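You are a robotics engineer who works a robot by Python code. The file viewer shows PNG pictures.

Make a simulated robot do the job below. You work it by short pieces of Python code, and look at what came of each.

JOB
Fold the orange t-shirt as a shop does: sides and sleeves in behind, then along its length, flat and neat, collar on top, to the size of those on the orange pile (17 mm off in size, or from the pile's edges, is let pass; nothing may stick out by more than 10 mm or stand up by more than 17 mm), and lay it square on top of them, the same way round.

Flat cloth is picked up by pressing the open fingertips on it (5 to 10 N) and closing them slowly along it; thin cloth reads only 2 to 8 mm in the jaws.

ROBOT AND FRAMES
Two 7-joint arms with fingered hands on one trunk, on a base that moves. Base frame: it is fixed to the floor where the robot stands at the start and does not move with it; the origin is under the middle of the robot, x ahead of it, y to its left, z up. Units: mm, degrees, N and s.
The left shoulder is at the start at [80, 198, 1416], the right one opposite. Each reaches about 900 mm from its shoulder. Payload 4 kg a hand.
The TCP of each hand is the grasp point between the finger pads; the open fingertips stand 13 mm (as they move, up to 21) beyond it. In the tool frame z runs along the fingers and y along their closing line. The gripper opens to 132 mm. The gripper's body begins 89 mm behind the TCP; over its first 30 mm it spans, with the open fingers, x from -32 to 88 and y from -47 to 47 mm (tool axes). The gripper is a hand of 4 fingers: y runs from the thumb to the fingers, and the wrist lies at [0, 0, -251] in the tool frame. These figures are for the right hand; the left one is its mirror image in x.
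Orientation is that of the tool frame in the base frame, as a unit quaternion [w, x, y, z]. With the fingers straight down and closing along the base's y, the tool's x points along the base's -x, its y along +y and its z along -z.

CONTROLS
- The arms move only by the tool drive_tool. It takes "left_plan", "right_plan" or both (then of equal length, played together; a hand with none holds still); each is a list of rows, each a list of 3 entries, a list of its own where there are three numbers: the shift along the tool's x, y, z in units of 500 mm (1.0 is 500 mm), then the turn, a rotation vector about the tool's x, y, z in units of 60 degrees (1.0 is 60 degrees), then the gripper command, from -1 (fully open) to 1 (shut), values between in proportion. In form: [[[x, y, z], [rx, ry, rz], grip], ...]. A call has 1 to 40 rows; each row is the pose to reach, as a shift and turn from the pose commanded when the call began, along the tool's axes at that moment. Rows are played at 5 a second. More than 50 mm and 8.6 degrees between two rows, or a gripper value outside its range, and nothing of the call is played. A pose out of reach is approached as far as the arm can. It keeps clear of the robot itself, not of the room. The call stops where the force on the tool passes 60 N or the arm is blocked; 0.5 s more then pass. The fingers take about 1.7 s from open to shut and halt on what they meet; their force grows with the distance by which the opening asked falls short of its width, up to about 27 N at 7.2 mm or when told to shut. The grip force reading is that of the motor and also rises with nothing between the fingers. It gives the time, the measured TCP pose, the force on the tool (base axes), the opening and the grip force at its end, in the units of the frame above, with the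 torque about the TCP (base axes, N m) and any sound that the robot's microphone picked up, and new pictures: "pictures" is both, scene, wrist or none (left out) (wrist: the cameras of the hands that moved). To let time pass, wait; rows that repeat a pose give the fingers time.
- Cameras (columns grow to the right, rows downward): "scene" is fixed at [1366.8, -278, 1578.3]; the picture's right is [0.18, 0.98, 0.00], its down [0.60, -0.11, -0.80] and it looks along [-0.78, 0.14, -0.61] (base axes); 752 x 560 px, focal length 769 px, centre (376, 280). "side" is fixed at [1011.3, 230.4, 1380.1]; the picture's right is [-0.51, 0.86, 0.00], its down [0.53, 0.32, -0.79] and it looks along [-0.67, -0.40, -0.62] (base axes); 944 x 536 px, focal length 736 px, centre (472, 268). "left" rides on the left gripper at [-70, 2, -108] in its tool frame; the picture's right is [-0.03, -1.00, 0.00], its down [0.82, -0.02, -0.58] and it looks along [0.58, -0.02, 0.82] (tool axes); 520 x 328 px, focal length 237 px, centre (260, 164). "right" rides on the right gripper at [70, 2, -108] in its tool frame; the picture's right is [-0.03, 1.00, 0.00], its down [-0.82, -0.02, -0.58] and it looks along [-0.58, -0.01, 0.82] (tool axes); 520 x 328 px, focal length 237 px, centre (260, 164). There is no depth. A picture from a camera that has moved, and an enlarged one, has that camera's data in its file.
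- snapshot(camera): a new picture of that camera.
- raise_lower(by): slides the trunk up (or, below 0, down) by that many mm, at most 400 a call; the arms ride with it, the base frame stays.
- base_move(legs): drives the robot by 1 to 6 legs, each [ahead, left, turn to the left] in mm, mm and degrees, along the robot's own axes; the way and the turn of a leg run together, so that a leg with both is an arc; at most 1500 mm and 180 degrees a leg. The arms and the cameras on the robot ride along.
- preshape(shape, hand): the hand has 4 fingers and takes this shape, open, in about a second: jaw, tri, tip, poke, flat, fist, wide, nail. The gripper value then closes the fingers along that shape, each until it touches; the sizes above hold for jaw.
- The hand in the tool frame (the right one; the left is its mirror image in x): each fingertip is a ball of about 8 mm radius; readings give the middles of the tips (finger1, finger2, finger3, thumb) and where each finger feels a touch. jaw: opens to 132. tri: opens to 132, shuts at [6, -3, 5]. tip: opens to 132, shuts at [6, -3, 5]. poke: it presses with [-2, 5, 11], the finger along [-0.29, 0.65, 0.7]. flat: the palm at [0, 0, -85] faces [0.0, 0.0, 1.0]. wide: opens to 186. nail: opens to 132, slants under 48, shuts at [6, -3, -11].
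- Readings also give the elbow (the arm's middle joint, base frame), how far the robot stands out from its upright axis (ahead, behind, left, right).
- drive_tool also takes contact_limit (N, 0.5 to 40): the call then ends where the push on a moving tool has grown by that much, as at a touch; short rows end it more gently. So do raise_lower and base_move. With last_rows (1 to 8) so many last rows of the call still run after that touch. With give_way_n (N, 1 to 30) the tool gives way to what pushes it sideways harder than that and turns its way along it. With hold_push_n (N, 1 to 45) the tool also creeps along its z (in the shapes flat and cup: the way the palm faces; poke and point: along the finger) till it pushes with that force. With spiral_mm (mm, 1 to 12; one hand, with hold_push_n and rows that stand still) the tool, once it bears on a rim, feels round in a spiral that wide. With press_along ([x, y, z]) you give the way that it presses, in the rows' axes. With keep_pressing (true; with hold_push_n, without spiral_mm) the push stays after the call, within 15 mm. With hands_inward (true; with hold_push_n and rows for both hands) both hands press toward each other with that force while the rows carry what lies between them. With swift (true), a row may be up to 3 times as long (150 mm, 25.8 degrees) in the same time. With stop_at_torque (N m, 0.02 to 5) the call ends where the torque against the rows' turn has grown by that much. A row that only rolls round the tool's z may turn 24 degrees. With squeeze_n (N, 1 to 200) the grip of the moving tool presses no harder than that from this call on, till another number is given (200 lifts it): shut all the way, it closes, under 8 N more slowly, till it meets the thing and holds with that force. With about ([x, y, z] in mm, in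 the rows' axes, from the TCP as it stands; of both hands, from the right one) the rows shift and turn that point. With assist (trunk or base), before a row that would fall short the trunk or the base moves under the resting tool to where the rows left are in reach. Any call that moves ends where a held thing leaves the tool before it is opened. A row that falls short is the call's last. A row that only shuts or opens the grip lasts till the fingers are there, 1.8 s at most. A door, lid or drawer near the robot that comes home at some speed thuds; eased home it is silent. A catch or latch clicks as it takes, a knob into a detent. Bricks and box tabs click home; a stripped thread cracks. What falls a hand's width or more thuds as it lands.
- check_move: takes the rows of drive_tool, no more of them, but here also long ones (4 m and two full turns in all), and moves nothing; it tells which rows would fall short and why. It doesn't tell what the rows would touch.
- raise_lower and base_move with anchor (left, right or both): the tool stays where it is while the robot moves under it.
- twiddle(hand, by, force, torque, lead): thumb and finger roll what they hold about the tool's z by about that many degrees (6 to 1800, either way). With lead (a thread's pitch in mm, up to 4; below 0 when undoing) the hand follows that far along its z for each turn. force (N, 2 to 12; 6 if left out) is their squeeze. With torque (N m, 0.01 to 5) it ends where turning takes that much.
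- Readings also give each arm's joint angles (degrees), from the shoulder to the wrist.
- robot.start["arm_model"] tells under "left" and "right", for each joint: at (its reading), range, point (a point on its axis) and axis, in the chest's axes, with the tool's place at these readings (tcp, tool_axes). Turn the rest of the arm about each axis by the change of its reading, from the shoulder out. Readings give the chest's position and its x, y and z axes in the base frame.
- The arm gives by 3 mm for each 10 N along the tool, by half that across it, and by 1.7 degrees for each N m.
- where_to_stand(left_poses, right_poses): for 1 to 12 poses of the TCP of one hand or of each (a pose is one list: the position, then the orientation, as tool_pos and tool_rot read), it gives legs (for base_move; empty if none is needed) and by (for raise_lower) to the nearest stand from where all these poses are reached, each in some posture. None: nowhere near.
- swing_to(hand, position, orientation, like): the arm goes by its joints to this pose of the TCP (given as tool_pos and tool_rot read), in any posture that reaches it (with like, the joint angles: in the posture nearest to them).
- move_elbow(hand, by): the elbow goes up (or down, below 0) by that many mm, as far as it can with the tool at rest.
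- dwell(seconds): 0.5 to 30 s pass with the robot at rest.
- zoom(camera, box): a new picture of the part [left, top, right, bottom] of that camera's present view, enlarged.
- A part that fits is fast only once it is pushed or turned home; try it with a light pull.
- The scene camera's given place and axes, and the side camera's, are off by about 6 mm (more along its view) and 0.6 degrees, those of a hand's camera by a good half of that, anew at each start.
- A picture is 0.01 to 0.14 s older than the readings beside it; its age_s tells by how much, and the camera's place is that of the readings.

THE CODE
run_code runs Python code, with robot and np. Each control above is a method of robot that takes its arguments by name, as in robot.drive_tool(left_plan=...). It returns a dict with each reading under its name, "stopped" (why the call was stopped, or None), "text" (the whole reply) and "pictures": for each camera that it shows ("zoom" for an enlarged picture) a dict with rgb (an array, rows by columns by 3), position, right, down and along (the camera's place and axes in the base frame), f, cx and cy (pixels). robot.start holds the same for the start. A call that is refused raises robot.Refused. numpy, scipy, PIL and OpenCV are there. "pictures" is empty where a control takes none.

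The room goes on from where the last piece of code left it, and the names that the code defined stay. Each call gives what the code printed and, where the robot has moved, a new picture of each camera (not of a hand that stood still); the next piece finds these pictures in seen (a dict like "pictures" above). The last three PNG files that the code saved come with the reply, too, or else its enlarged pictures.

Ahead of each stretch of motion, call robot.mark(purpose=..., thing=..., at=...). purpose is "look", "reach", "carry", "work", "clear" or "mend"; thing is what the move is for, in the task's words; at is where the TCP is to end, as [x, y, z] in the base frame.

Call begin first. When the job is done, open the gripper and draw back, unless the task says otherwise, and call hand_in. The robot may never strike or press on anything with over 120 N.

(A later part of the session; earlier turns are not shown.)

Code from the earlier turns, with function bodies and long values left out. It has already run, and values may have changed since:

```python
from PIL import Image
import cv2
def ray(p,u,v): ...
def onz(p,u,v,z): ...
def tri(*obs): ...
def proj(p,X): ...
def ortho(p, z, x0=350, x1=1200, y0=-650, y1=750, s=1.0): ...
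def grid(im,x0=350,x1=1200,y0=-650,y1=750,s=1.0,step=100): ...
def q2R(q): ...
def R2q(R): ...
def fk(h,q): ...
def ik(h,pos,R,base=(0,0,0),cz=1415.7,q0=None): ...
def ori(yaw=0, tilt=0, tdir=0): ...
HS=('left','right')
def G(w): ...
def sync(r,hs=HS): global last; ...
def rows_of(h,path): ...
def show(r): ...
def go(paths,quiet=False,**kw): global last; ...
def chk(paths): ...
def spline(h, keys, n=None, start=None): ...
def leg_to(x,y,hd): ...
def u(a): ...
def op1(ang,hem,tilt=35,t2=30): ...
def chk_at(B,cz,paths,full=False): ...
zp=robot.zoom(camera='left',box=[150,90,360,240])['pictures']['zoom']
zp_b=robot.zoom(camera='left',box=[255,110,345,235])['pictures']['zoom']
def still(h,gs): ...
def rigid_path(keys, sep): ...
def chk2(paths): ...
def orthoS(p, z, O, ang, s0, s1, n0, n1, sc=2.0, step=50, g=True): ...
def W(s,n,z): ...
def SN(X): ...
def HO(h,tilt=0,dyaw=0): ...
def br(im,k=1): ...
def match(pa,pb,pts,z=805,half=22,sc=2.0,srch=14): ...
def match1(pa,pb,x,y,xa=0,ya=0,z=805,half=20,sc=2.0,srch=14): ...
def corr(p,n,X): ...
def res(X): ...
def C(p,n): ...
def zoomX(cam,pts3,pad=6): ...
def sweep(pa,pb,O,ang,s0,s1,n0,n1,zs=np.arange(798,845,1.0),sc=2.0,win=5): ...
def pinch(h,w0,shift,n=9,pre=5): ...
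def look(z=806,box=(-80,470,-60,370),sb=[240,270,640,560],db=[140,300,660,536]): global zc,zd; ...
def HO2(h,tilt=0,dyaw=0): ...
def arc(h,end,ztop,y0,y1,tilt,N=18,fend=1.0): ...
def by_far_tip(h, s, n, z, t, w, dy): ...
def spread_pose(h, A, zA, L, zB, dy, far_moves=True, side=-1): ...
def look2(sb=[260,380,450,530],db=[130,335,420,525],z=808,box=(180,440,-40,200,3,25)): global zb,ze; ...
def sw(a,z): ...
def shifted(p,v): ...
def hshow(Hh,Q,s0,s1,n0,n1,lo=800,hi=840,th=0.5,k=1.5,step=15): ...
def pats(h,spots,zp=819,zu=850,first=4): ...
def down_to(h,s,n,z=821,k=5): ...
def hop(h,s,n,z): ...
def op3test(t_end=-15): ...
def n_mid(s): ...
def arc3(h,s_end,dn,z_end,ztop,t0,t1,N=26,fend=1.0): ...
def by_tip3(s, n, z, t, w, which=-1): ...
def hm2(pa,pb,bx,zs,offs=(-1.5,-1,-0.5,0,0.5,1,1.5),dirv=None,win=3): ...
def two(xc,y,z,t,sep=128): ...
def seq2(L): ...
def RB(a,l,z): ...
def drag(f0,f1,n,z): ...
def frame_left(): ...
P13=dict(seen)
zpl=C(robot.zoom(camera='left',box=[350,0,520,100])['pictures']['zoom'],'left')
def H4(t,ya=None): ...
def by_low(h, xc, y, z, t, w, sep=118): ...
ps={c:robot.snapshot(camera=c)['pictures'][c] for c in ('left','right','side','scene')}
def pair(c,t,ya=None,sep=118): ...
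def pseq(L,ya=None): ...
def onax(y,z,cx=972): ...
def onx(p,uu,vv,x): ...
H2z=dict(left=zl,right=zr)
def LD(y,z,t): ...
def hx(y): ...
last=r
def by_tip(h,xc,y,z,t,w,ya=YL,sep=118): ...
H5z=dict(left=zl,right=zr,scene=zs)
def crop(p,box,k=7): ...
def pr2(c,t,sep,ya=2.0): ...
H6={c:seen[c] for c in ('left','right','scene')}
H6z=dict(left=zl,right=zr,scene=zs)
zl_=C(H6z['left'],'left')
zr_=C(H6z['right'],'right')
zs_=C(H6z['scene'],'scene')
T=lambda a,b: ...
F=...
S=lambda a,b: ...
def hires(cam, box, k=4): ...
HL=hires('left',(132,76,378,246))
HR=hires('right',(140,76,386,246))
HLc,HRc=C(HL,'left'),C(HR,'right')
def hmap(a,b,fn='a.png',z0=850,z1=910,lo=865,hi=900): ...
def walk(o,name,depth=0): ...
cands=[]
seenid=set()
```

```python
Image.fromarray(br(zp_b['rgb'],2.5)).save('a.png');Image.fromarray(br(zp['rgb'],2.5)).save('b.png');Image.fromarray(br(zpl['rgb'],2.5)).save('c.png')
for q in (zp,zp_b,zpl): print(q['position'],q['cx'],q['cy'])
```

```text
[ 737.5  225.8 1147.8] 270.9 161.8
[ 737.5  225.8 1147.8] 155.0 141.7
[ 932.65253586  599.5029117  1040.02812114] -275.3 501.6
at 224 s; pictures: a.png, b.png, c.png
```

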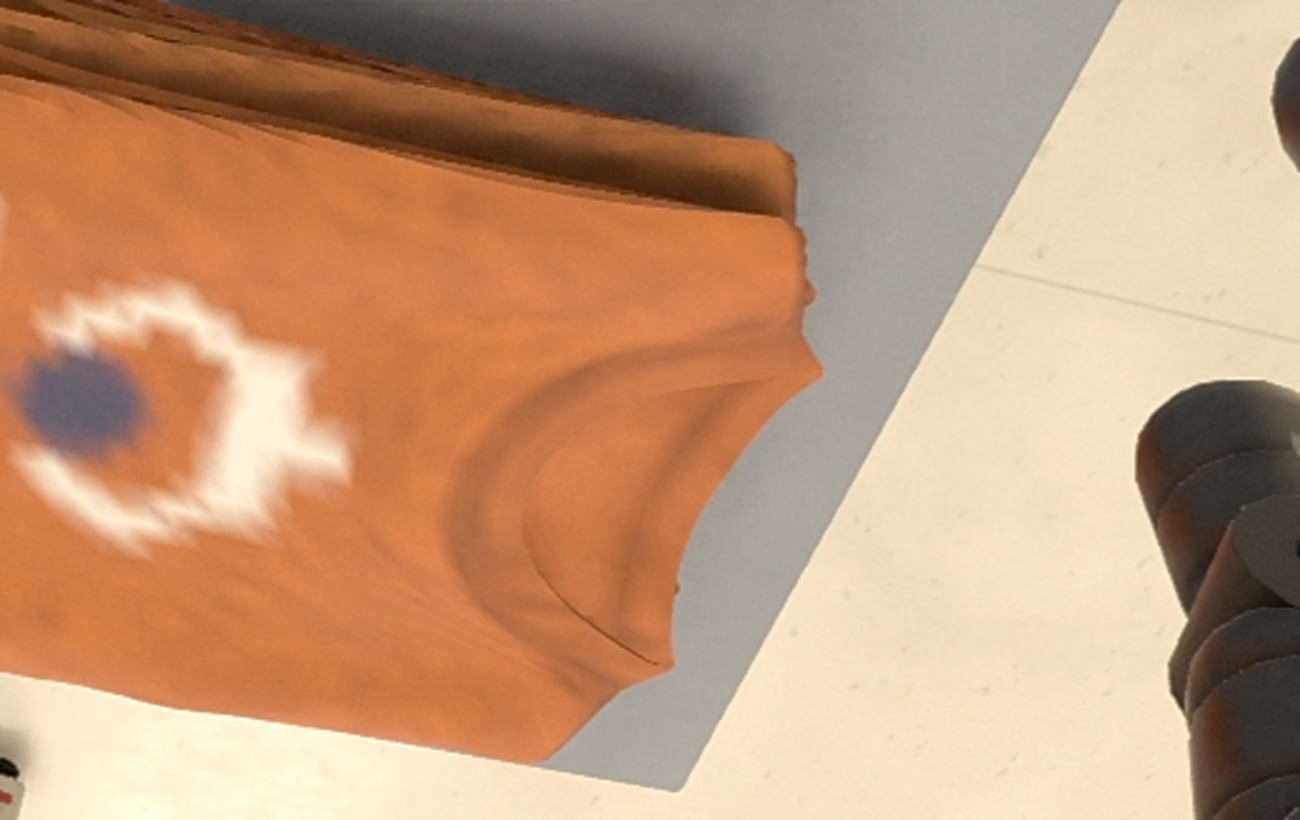

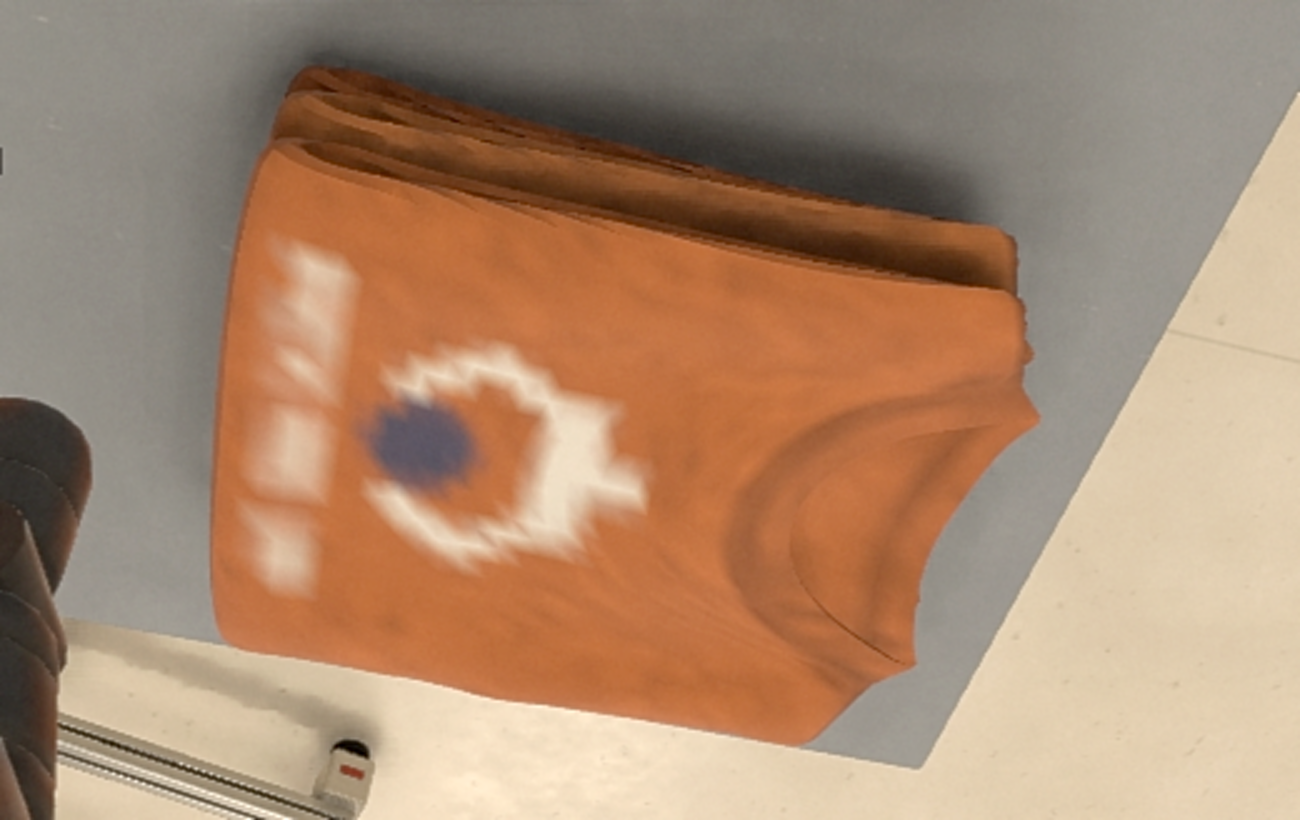

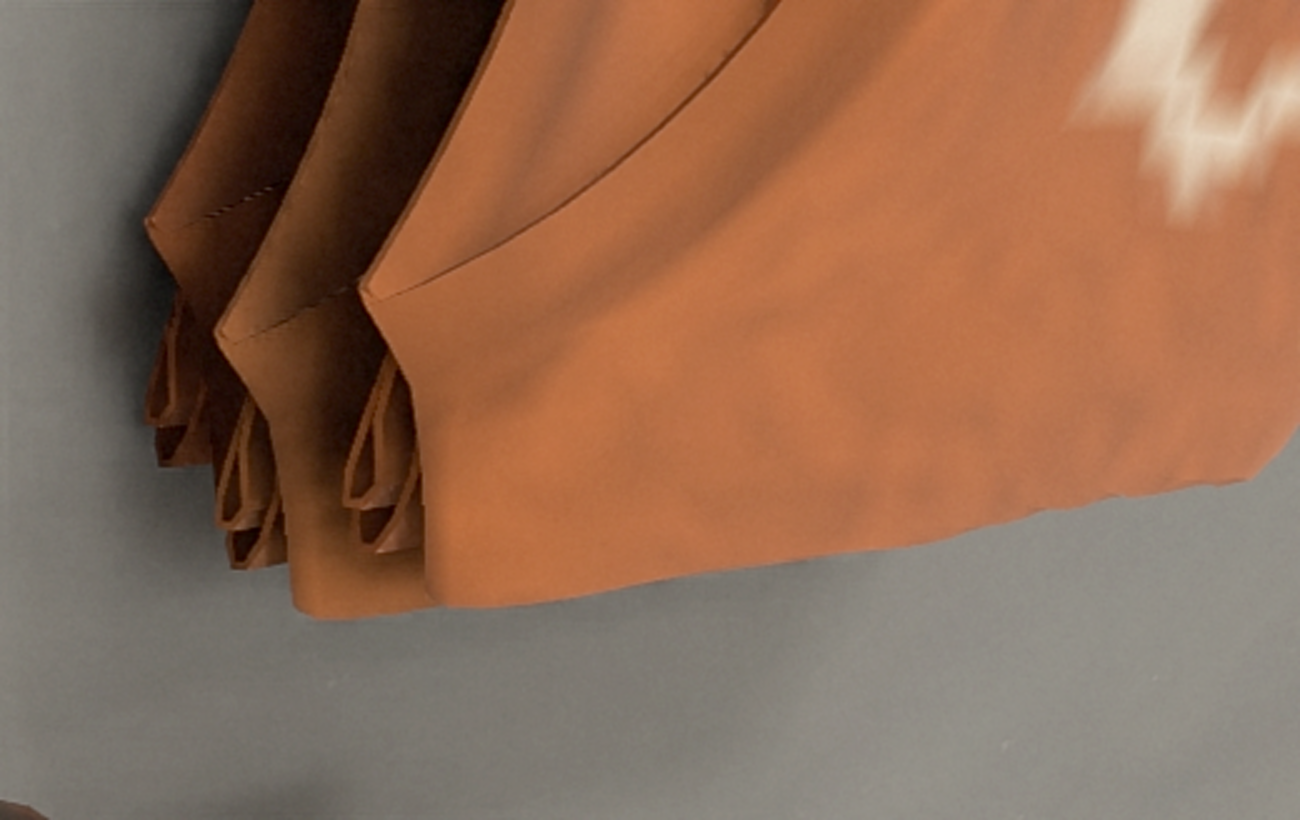

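```python
a_=C(zp,'left');b_=C(zp_b,'left');c_=zpl if np.ndim(zpl['right'])==1 and abs(zpl['position'][1]-599.5029117)<1e-3 else C(zpl,'left')
# zpl may be calibrated already: compare with the raw picture of that pose
print(P13['left']['position'],C(P13['left'],'left')['position'],zpl['position'])
r2=C(H2z['right'],'right');l2=C(H2z['left'],'left')
k=2.5
print('near tip',tri((b_,822/k,374/k),(c_,364/k,291/k)),tri((b_,822/k,374/k),(r2,851/k,261/k)))
print('far tip',[onz(b_,674/k,666/k,z).round(1).tolist() for z in (848,851,854)])
print('dot',tri((b_,82/k,403/k),(l2,912/k,465/k),(r2,380/k,403/k)))
print('fold edge',[onz(a_,uu/k,vv/k,852).round(0).tolist() for uu,vv in ((258,160),(236,220),(218,350),(210,480),(211,590),(222,638))])
print('near edge',[onz(a_,uu/k,vv/k,z).round(0).tolist() for uu,vv,z in ((290,140,848),(600,215,846),(1010,291,850))])
print('near sh',tri((b_,790/k,219/k),(c_,440/k,604/k)))
# the same points of the pile in the old and the new pictures
print('near fold old',tri((a_,272/k,146/k),(r2,172/k,134/k)))
sc0=C(ps['scene'],'scene');sc1=C(H6['scene'],'scene')
print('scene old corner',onz(sc0,650+255/7,460+212/7,855.5).round(1),'new',onz(zs_,566/1.5,388/1.5,855.5).round(1))
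```

```text
[ 933.   598.2 1041.1] [ 932.65253586  599.5029117  1040.02812114] [ 932.65253586  599.5029117  1040.02812114]
near tip (array([911.9, 381.2, 852.5]), [0.7, 0.7]) (array([912.5, 380.9, 852.6]), [1.3, 1.3])
far tip [[1014.5, 388.2, 848.0], [1011.8, 386.5, 851.0], [1009.0, 384.9, 854.0]]
dot (array([966.7, 217.7, 856.8]), [0.7, 0.6, 0.4])
fold edge [[895.0, 164.0, 852.0], [913.0, 160.0, 852.0], [954.0, 159.0, 852.0], [1000.0, 161.0, 852.0], [1044.0, 165.0, 852.0], [1064.0, 171.0, 852.0]]
near edge [[890.0, 170.0, 848.0], [888.0, 248.0, 846.0], [877.0, 357.0, 850.0]]
near sh (array([873.9, 353.4, 858.5]), [1.2, 1.2])
near fold old (array([889.4, 166.7, 854.9]), [0.5, 0.5])
scene old corner [888.8 166.5 855.5] new [892.5 146.6 855.5]
at 224 s; pictures: none, as the robot has not moved
```

```python
l5=C(H5z['left'],'left');r5=C(H5z['right'],'right');l6=C(H6z['left'],'left');r6=C(H6z['right'],'right')
k=2.5
print('far hem stitch',tri((l5,31/k,66/k),(l6,363/k,95/k)))
print('near hem stitch',tri((r5,1262/k,84/k),(r6,922/k,116/k)))
PA=4.2;PO=np.array([971.,253.])
def pf(X): d=np.array(X)[:2]-PO;return np.round([d@u(PA)[:2],d@u(PA+90)[:2]],1).tolist()
print('pile far', [pf(onz(l6,a/k,b/k,z)) for a,b,z in ((252,115,845),(1118,125,850),(900,122,845))])
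print('pile near',[pf(onz(r6,a/k,b/k,z)) for a,b,z in ((200,163,850),(500,156,848),(1020,122,850))])
for z in (864,870):
    print('hem far',z,[pf(onz(l6,a/k,b/k,z)) for a,b in ((296,93),(440,100),(600,118),(800,127),(980,135),(1160,150))])
    print('hem near',z,[pf(onz(r6,a/k,b/k,z)) for a,b in ((993,111),(850,122),(720,128),(600,160),(500,178),(300,185),(150,207))])
for z in (876,882):
    print('top far',z,[pf(onz(l6,a/k,b/k,z)) for a,b in ((222,146),(300,178),(440,162),(650,155),(800,158),(980,158),(1140,168))])
    print('top near',z,[pf(onz(r6,a/k,b/k,z)) for a,b in ((1060,147),(850,168),(650,188),(500,200),(300,195),(150,215))])
print('tips',pf((903.8,374.4)),pf((1006.7,384.6)),'pile tips',pf((910,361.7)),pf((1009,369)),'fold',pf((957,140.6)))
```

```text
far hem stitch (array([1066. ,  320.5,  868.7]), [0.2, 0.2])
near hem stitch (array([869.4, 311.5, 870.4]), [0.1, 0.1])
pile far [[87.5, 91.0], [81.9, -106.6], [82.1, -56.9]]
pile near [[-84.9, -102.5], [-83.0, -29.3], [-87.1, 91.6]]
hem far 864 [[98.6, 75.0], [96.4, 45.8], [91.7, 12.7], [88.6, -30.1], [85.8, -69.6], [81.3, -110.7]]
hem near 864 [[-95.0, 81.9], [-93.9, 51.6], [-93.7, 23.5], [-87.4, -3.4], [-84.0, -26.6], [-84.1, -73.4], [-80.0, -110.7]]
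hem far 870 [[100.6, 73.3], [98.5, 44.9], [93.9, 12.7], [90.9, -29.0], [88.1, -67.5], [83.7, -107.5]]
hem near 870 [[-97.2, 80.4], [-96.1, 50.9], [-95.9, 23.5], [-89.8, -2.8], [-86.5, -25.3], [-86.5, -70.9], [-82.6, -107.3]]
top far 876 [[92.3, 88.3], [85.1, 74.2], [87.7, 45.5], [88.0, 2.7], [86.5, -28.3], [85.5, -66.2], [82.3, -101.0]]
top near 876 [[-91.2, 93.5], [-88.3, 50.7], [-85.4, 8.2], [-83.9, -24.8], [-86.7, -69.1], [-83.2, -104.6]]
top far 882 [[94.5, 86.2], [87.5, 72.5], [90.1, 44.6], [90.4, 2.9], [88.9, -27.3], [87.9, -64.1], [84.8, -97.9]]
top near 882 [[-93.6, 91.6], [-90.8, 50.0], [-88.0, 8.6], [-86.4, -23.5], [-89.2, -66.6], [-85.8, -101.2]]
tips [-58.1, 126.0] [45.2, 128.6] pile tips [-52.9, 112.9] [46.4, 112.9] fold [-22.2, -111.1]
at 224 s; pictures: none, as the robot has not moved
```

```python
sync(last)
def PW(xp,yp,z): return np.array([*(PO+xp*u(PA)[:2]+yp*u(PA+90)[:2]),z])
def side(h,xt,yp,zt,w):
    # the inner fingertips' middles at |x|=xt (pile frame), height zt
    sg=1 if h=='left' else -1
    return (PW(sg*(xt+18),yp,zt+5),H4(0,PA),G(w))
def tips(h):
    P=np.array(last[h+'_tool_pos']);R=q2R(last[h+'_tool_rot'])
    return [pf(P+R.apply(t))+[round(float((P+R.apply(t))[2]),1)] for t in last[h+'_fingertips']]
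paths={h:spline(h,[(6,*side(h,117,45,905,40)),(9,*side(h,116,45,870,34)),(11,*side(h,113,45,863,34))]) for h in HS}
if chk2(paths):
    robot.mark(purpose='mend',thing='hem corners of the orange t-shirt',at=[float(v) for v in paths['left'][-1][0]])
    r=go(paths)
    for h in HS: print(h,tips(h))
```

```text
ok
t 226.6 stopped None base [936.5, 722.3, -88.7] chest z 1358.6
  left [1099.0, 307.9, 868.3] [-0.001, -0.035, 0.999, 0.0] F [0.0, 1.1, 1.5] open 33.1 gf 0.0 q [-7.9, -28.9, 59.5, 72.7, 133.4, 129.6, -36.3] el [1134.0, 613.0, 1085.0]
  right [837.4, 289.1, 868.3] [0.003, -0.036, 0.999, 0.0] F [-2.6, 0.0, -0.1] open 34.2 gf 0.0 q [-13.6, -19.8, 48.9, 76.8, 130.6, 134.1, -38.7] el [757.0, 584.0, 1072.0]
left [[150.5, 69.4, 863.1], [113.5, 70.4, 863.2], [113.8, 19.9, 862.8], [149.7, 20.4, 863.5]]
right [[-148.1, 70.4, 862.8], [-112.6, 70.8, 864.0], [-112.5, 21.0, 863.2], [-148.6, 20.6, 863.1]]
at 227 s; pictures: scene, right, left, side
```

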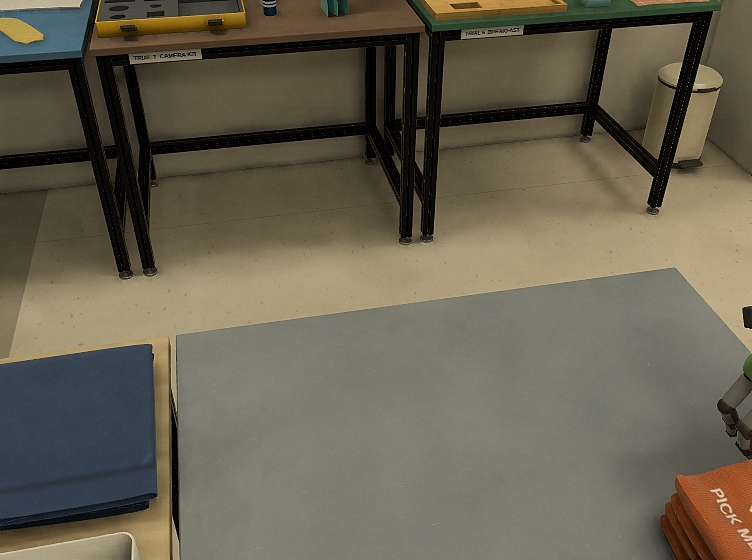

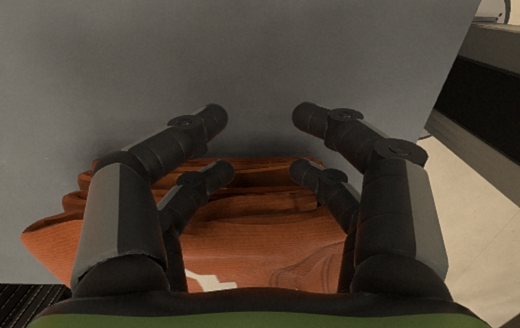

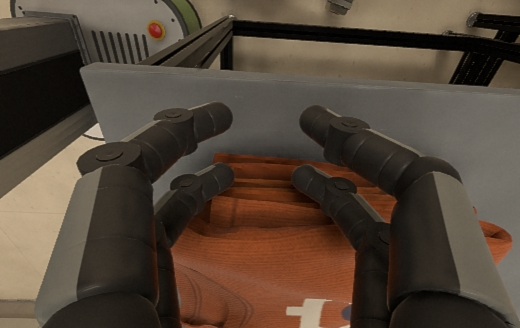

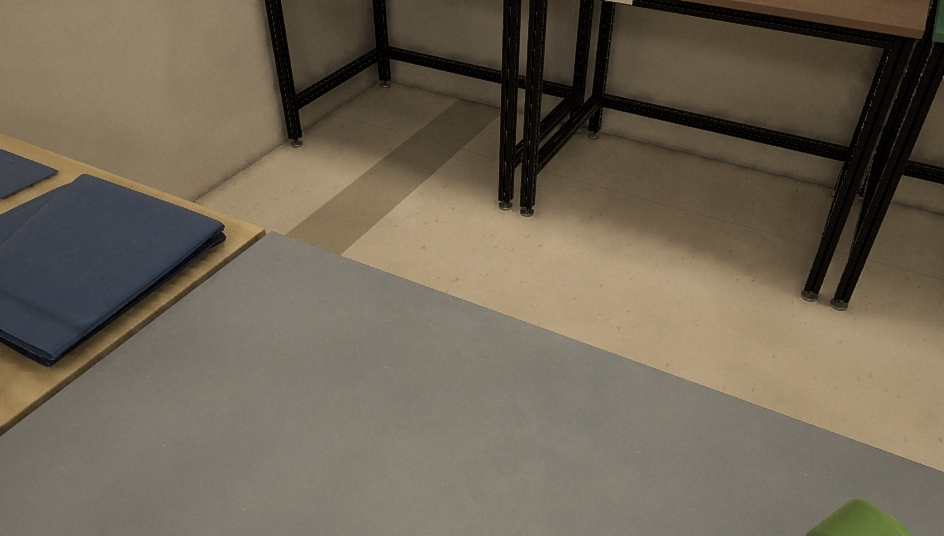

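```python
H7={c:seen[c] for c in HS}
zl=robot.zoom(camera='left',box=[160,135,380,275])['pictures']['zoom']
zr=robot.zoom(camera='right',box=[150,135,370,275])['pictures']['zoom']
H7z=dict(left=zl,right=zr)
Image.fromarray(br(zl['rgb'],2.5)).save('a.png');Image.fromarray(br(zr['rgb'],2.5)).save('b.png')
```

```text
at 227 s; pictures: a.png, b.png
```

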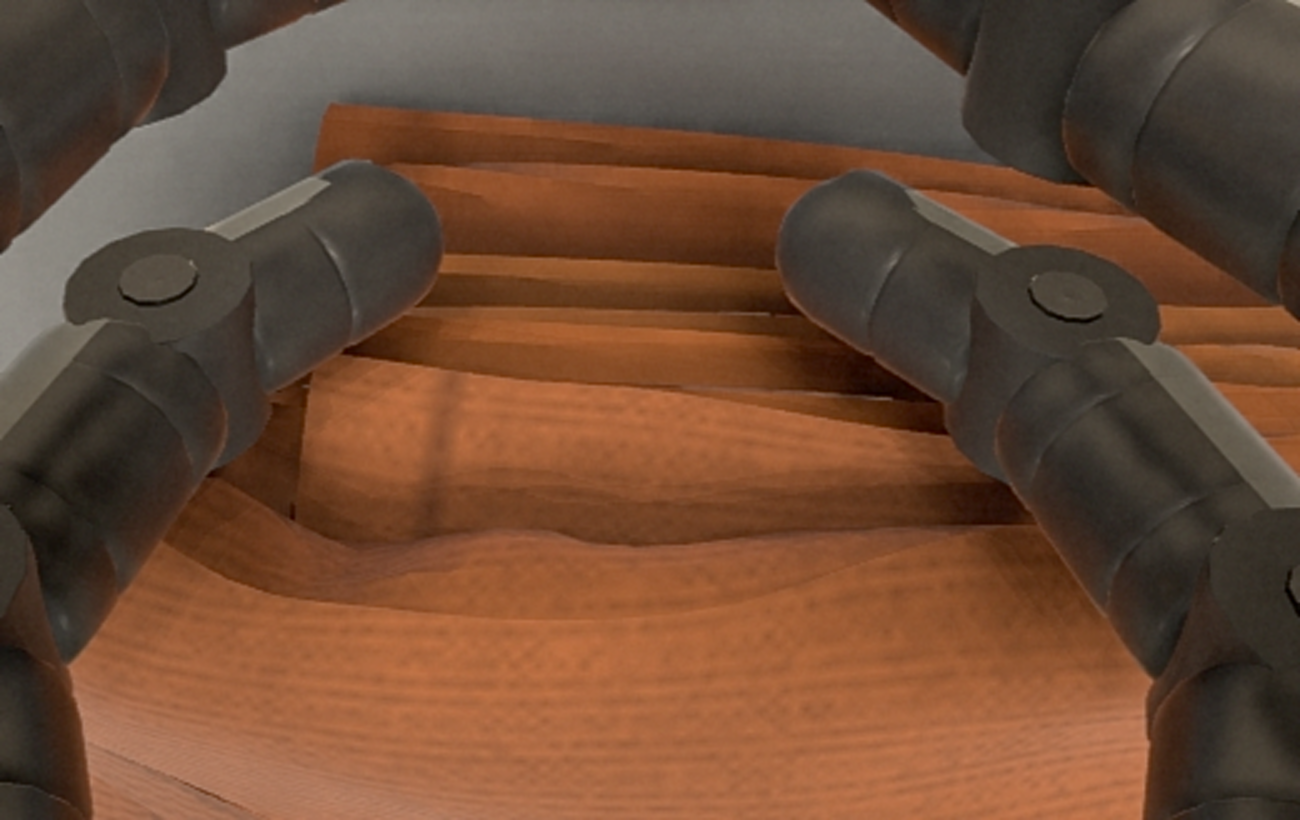

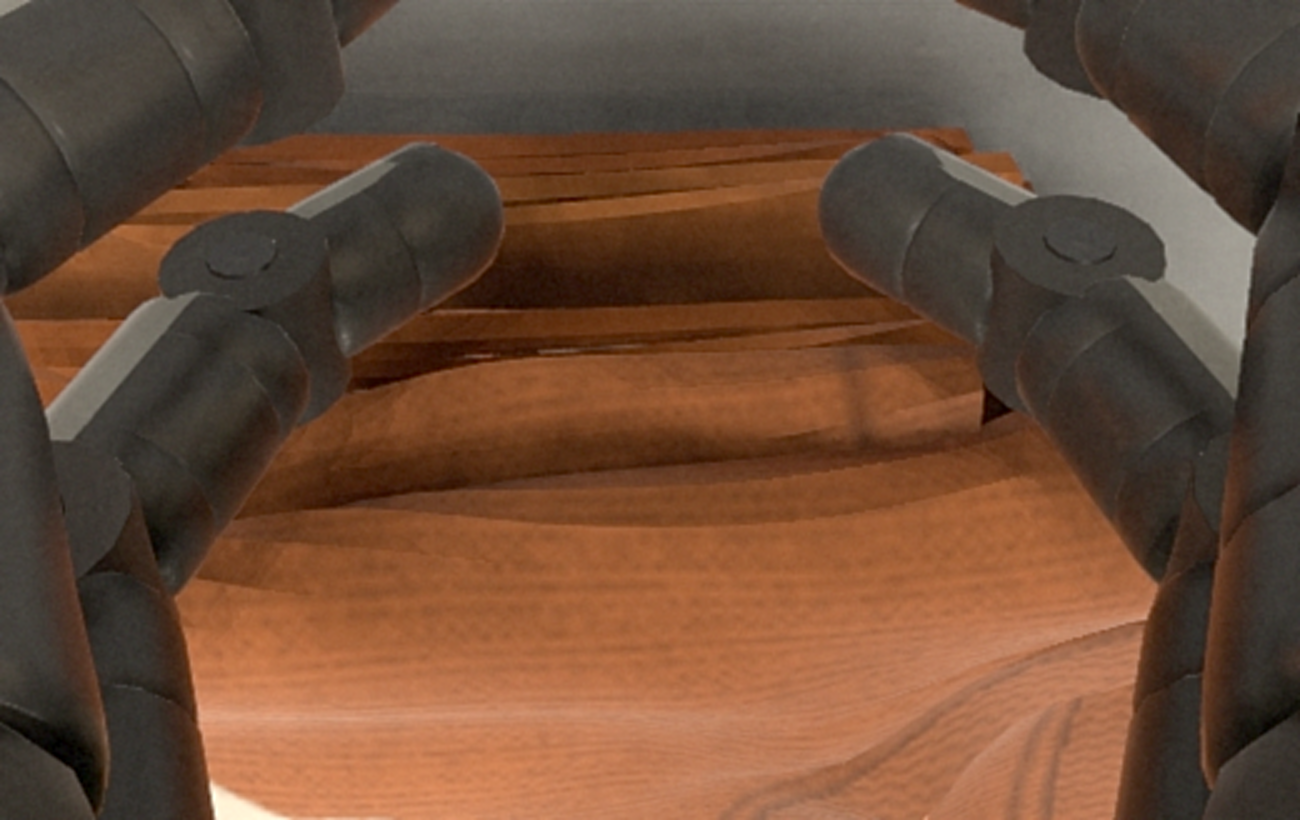

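```python
l7=C(H7z['left'],'left');r7=C(H7z['right'],'right')
for nm,X in (('far stitch',tri((l7,450/k,374/k),(l6,363/k,95/k))),('near stitch',tri((r7,846/k,349/k),(r6,922/k,116/k)))): print(nm,X,pf(X[0]))
paths={h:[side(h,x,44,z,w) for x,z,w in ((112,863,24),(110,863,16),(107,863.5,16),(104,865,16),(101,867,16),(98,869,16),(95,871,16),(93,872.5,16),(91.5,873.5,16))] for h in HS}
robot.mark(purpose='mend',thing='hem corners of the orange t-shirt',at=[float(v) for v in paths['left'][-1][0]])
r=go(paths)
for h in HS: print(h,tips(h))
zl=robot.zoom(camera='left',box=[160,135,380,275])['pictures']['zoom']
zr=robot.zoom(camera='right',box=[150,135,370,275])['pictures']['zoom']
H8z=dict(left=zl,right=zr)
Image.fromarray(br(zl['rgb'],2.5)).save('a.png');Image.fromarray(br(zr['rgb'],2.5)).save('b.png')
```

```text
far stitch (array([1065.3,  320.6,  867.1]), [0.3, 0.3]) [99.0, 60.5]
near stitch (array([870.7, 311.9, 867.2]), [0.2, 0.2]) [-95.7, 66.1]
t 228.8 stopped None base [936.5, 722.4, -88.7] chest z 1358.6
  left [1077.3, 305.7, 879.1] [-0.001, -0.035, 0.999, 0.0] F [0.4, 0.7, 1.0] open 15.5 gf 0.0 q [-11.5, -28.1, 60.6, 72.3, 131.7, 132.1, -34.4] el [1131.0, 607.0, 1088.0]
  right [859.2, 289.1, 878.7] [0.003, -0.036, 0.999, 0.0] F [-3.1, -1.3, -0.6] open 15.8 gf 0.1 q [-16.9, -18.9, 50.0, 76.1, 128.8, 136.5, -37.1] el [763.0, 578.0, 1075.0]
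left [[127.3, 60.5, 874.3], [91.2, 59.9, 874.3], [92.6, 27.9, 873.7], [127.6, 29.0, 874.6]]
right [[-127.3, 59.8, 873.1], [-91.0, 59.9, 874.0], [-90.8, 27.7, 873.5], [-126.5, 27.9, 873.7]]
at 229 s; pictures: scene, right, left, side, a.png, b.png
```

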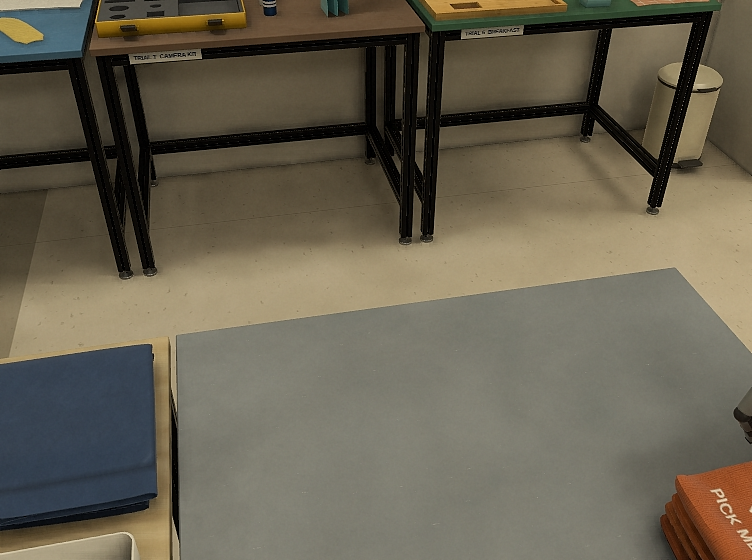

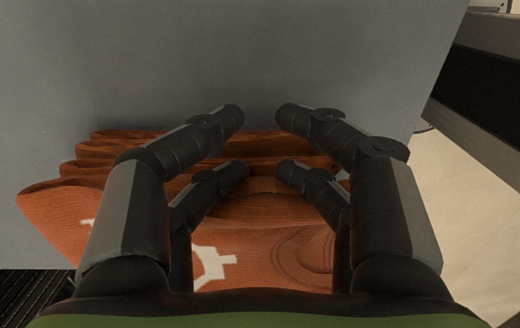

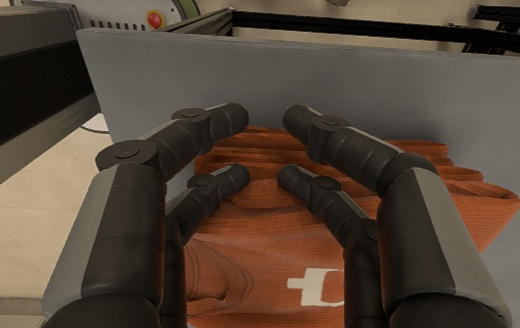

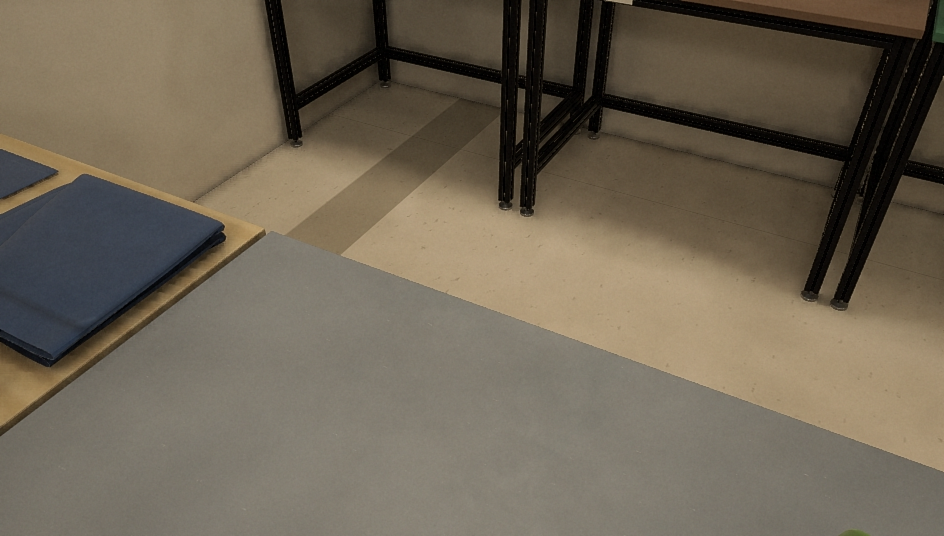

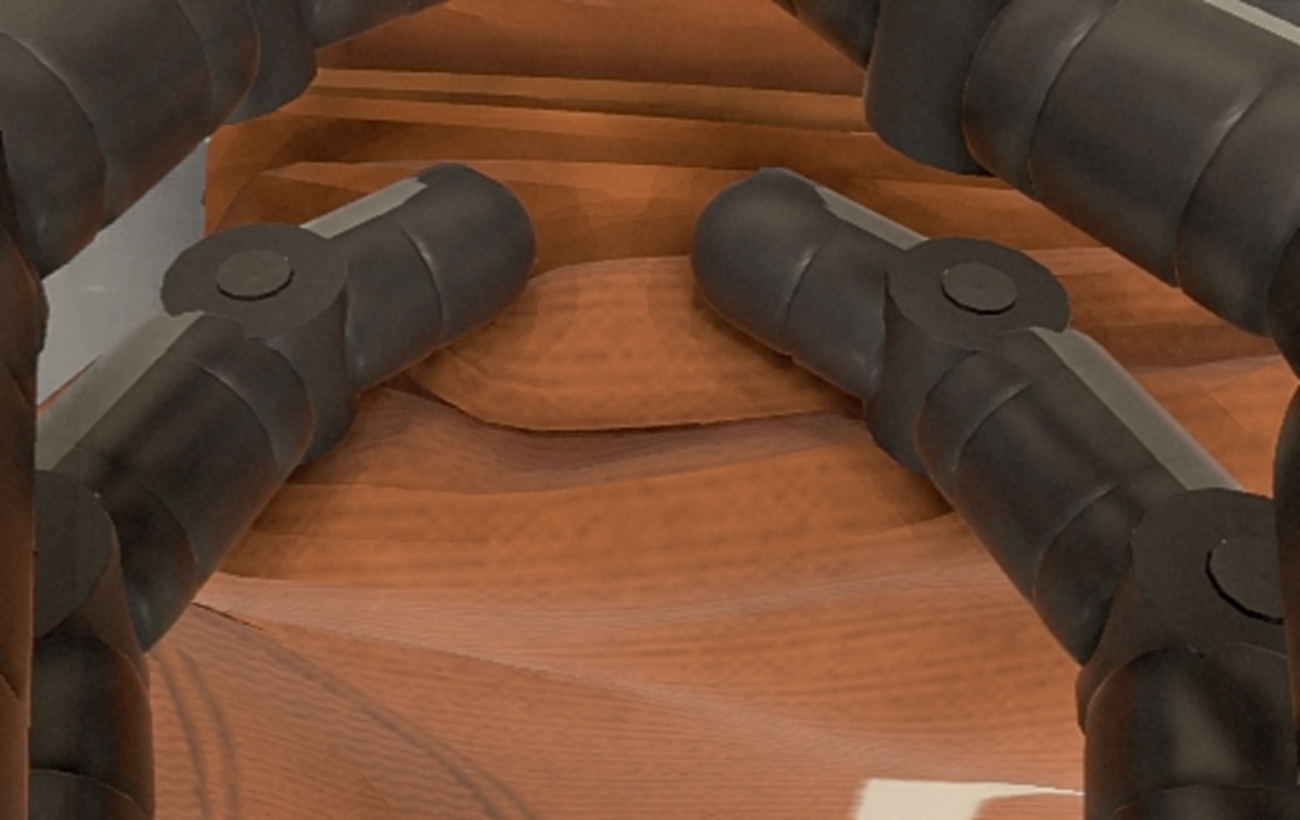

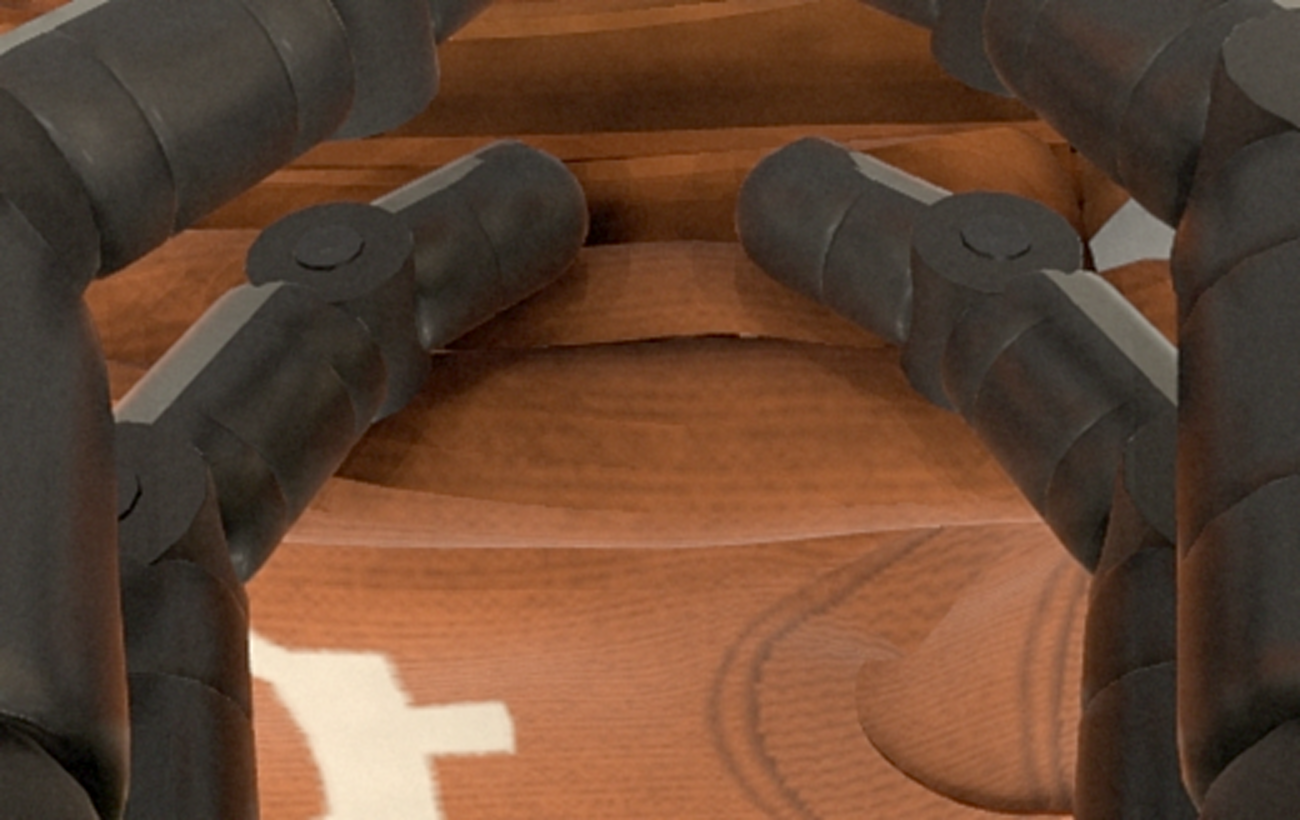

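```python
paths={h:[side(h,x,44,z,w) for x,z,w in ((96,873.5,16),(103,874,20),(111,877,30),(118,883,45),(121,888,60))] for h in HS}
robot.mark(purpose='clear',thing='hem corners of the orange t-shirt',at=[float(v) for v in paths['left'][-1][0]])
r=go(paths)
for h in HS: print(h,tips(h))
zl=robot.zoom(camera='left',box=[140,140,400,304])['pictures']['zoom']
zr=robot.zoom(camera='right',box=[130,135,390,299])['pictures']['zoom']
H9z=dict(left=zl,right=zr)
Image.fromarray(br(zl['rgb'],2.5)).save('a.png');Image.fromarray(br(zr['rgb'],2.5)).save('b.png')
```

```text
t 230.5 stopped None base [936.5, 722.4, -88.7] chest z 1358.6
  left [1106.9, 307.5, 893.4] [-0.001, -0.035, 0.999, 0.0] F [-0.6, -0.1, 0.0] open 59.0 gf 0.0 q [-6.6, -30.8, 64.4, 72.8, 129.8, 134.9, -41.1] el [1134.0, 611.0, 1094.0]
  right [829.5, 287.1, 893.4] [0.003, -0.036, 0.999, 0.0] F [-2.4, 0.5, -1.8] open 59.0 gf 0.1 q [-12.3, -21.6, 54.2, 76.4, 126.5, 139.8, -44.1] el [757.0, 580.9, 1080.0]
left [[157.8, 81.1, 888.7], [121.9, 81.2, 888.1], [121.9, 7.4, 888.3], [157.0, 6.3, 887.2]]
right [[-155.9, 82.5, 888.7], [-120.3, 81.4, 888.3], [-121.7, 7.5, 887.8], [-156.8, 6.5, 888.8]]
at 231 s; pictures: scene, right, left, side, a.png, b.png
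```

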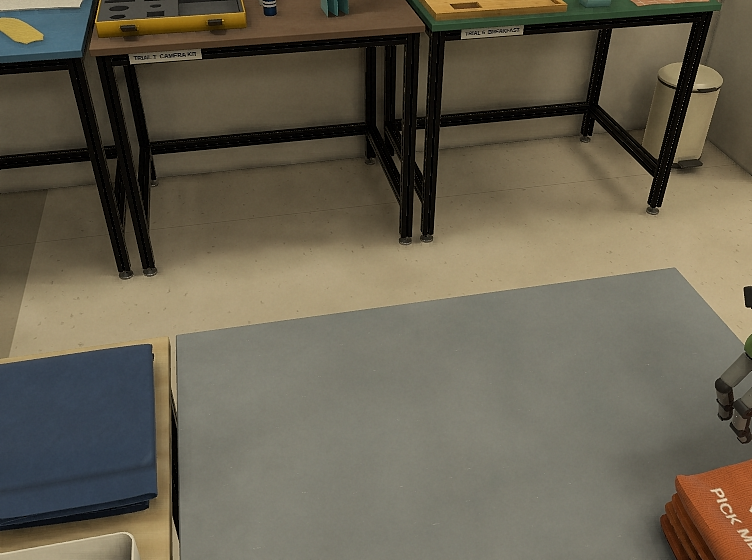

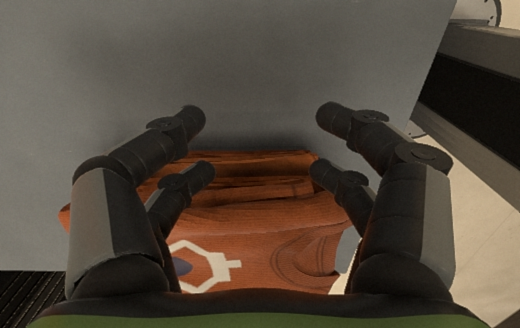

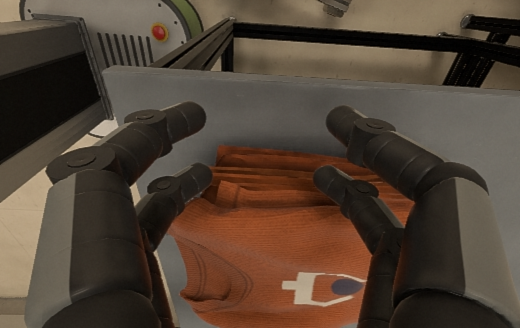

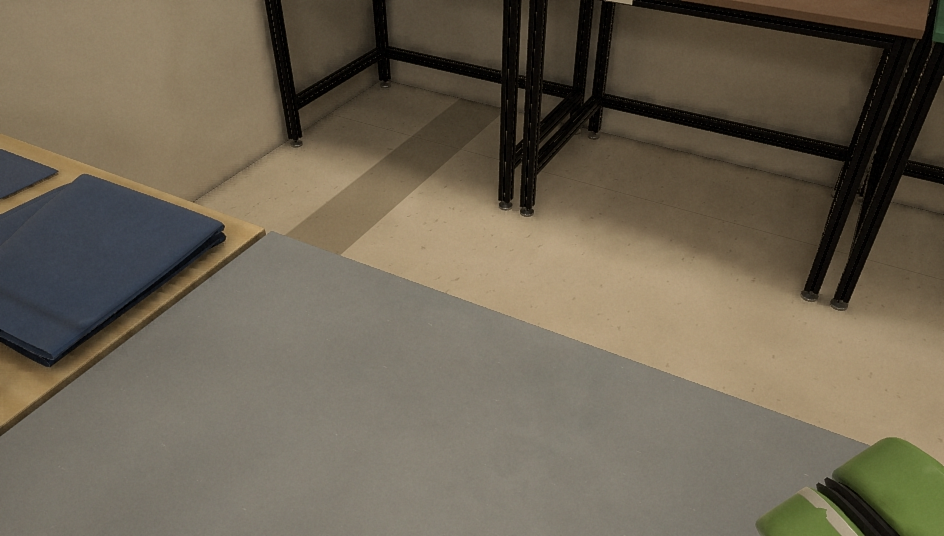

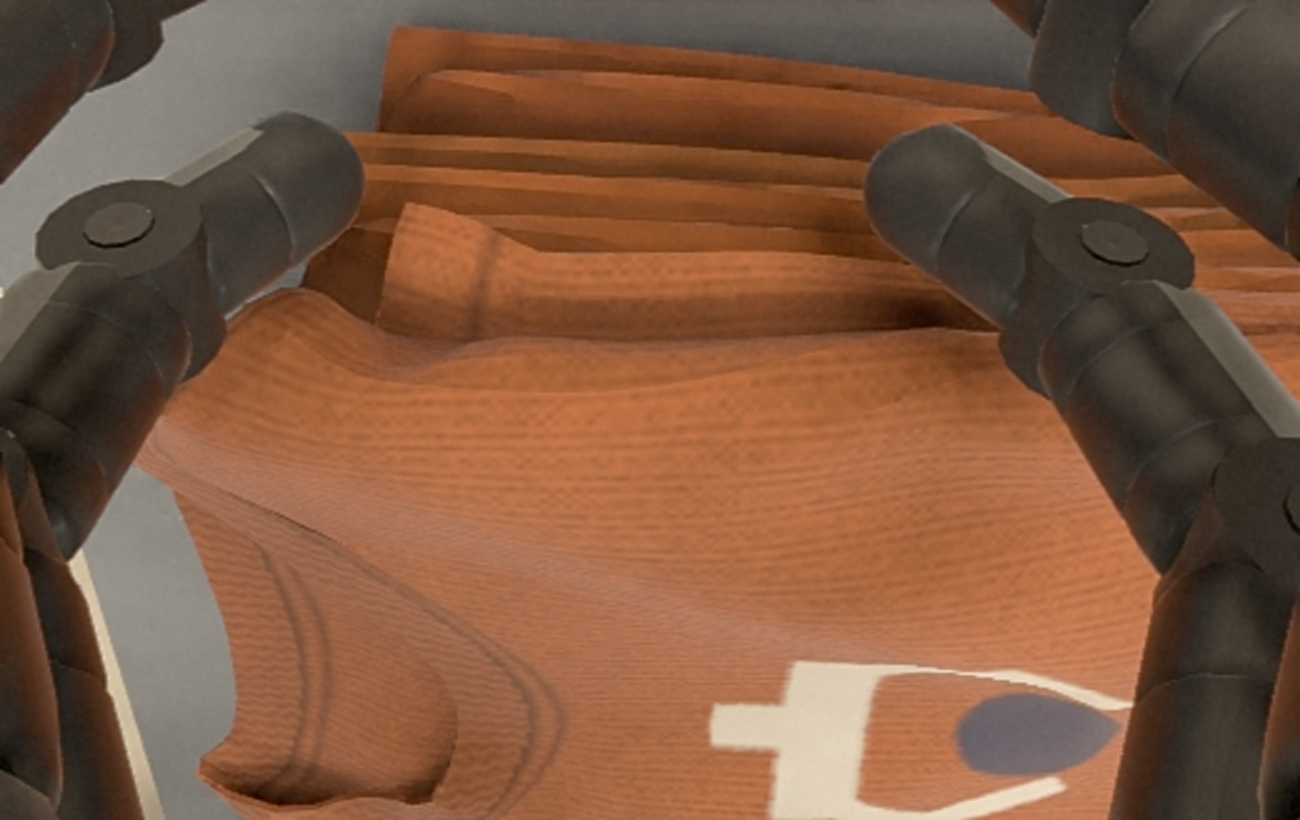

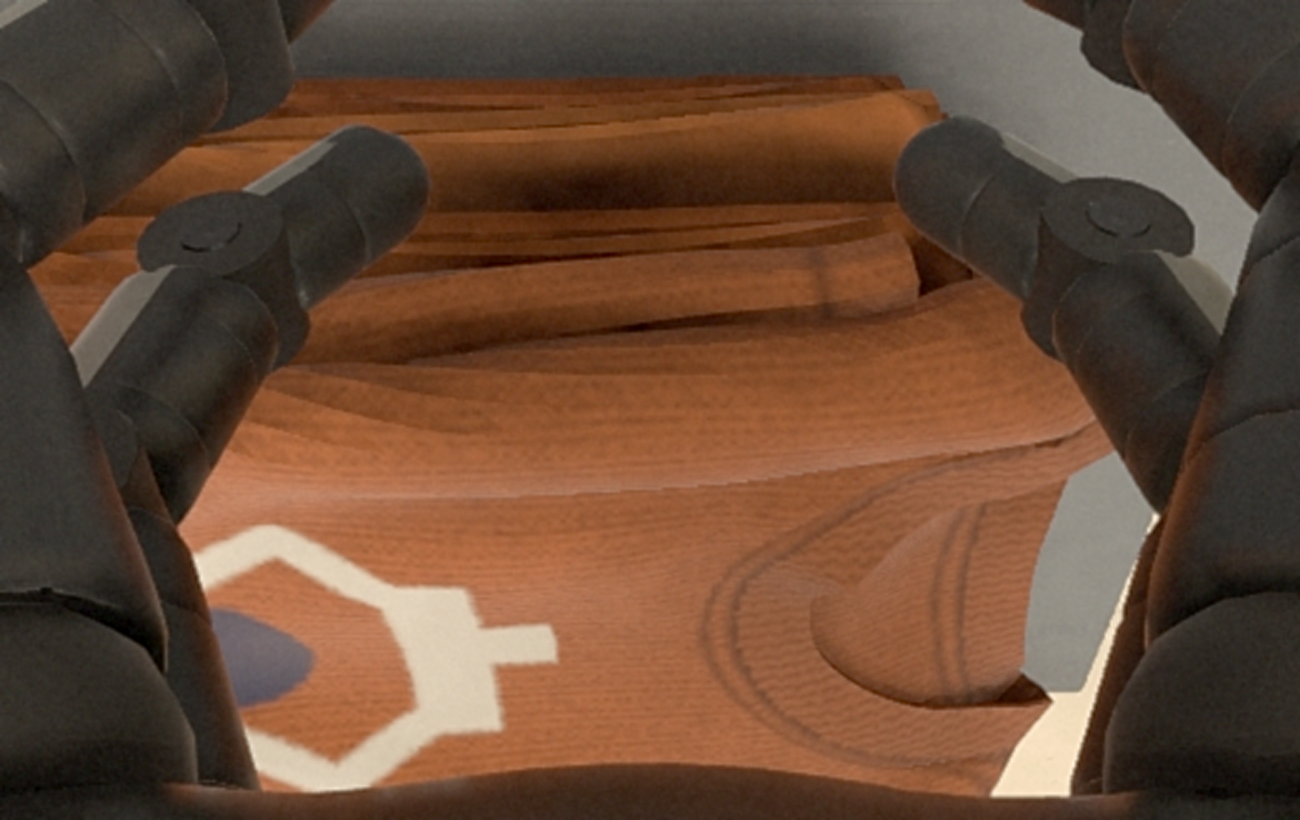

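```python
H9={c:seen[c] for c in HS}
K=[(8,pair(PW(0,20,985),3,PA,215),G(125))]
paths={h:spline(h,[(3,*side(h,118,38,925,85))]+[(n,*p[h],g) for n,p,g in K]) for h in HS}
robot.mark(purpose='look',thing='folded orange t-shirt',at=[float(v) for v in paths['left'][-1][0]])
r=go(paths)
HL2=hires('left',(130,76,390,250));HR2=hires('right',(130,76,390,250))
Image.fromarray(br(HL2['rgb'],1.3)).save('b.png');Image.fromarray(br(HR2['rgb'],1.3)).save('c.png')
```

```text
t 232.6 stopped None base [936.5, 722.4, -88.7] chest z 1363.1
  left [1077.4, 281.7, 985.8] [0.003, -0.035, 0.999, -0.025] F [1.3, 1.3, 0.5] open 119.0 gf 0.0 q [-11.5, -29.9, 79.2, 66.8, 117.6, 149.5, -47.8] el [1126.0, 582.0, 1136.0]
  right [862.9, 265.8, 985.9] [0.001, -0.036, 0.999, -0.025] F [-1.7, 0.3, -0.7] open 117.5 gf 0.1 q [-17.0, -21.8, 72.1, 67.5, 114.4, 153.4, -50.7] el [771.0, 553.0, 1128.0]
at 233 s; pictures: scene, right, left, side, b.png, c.png
```

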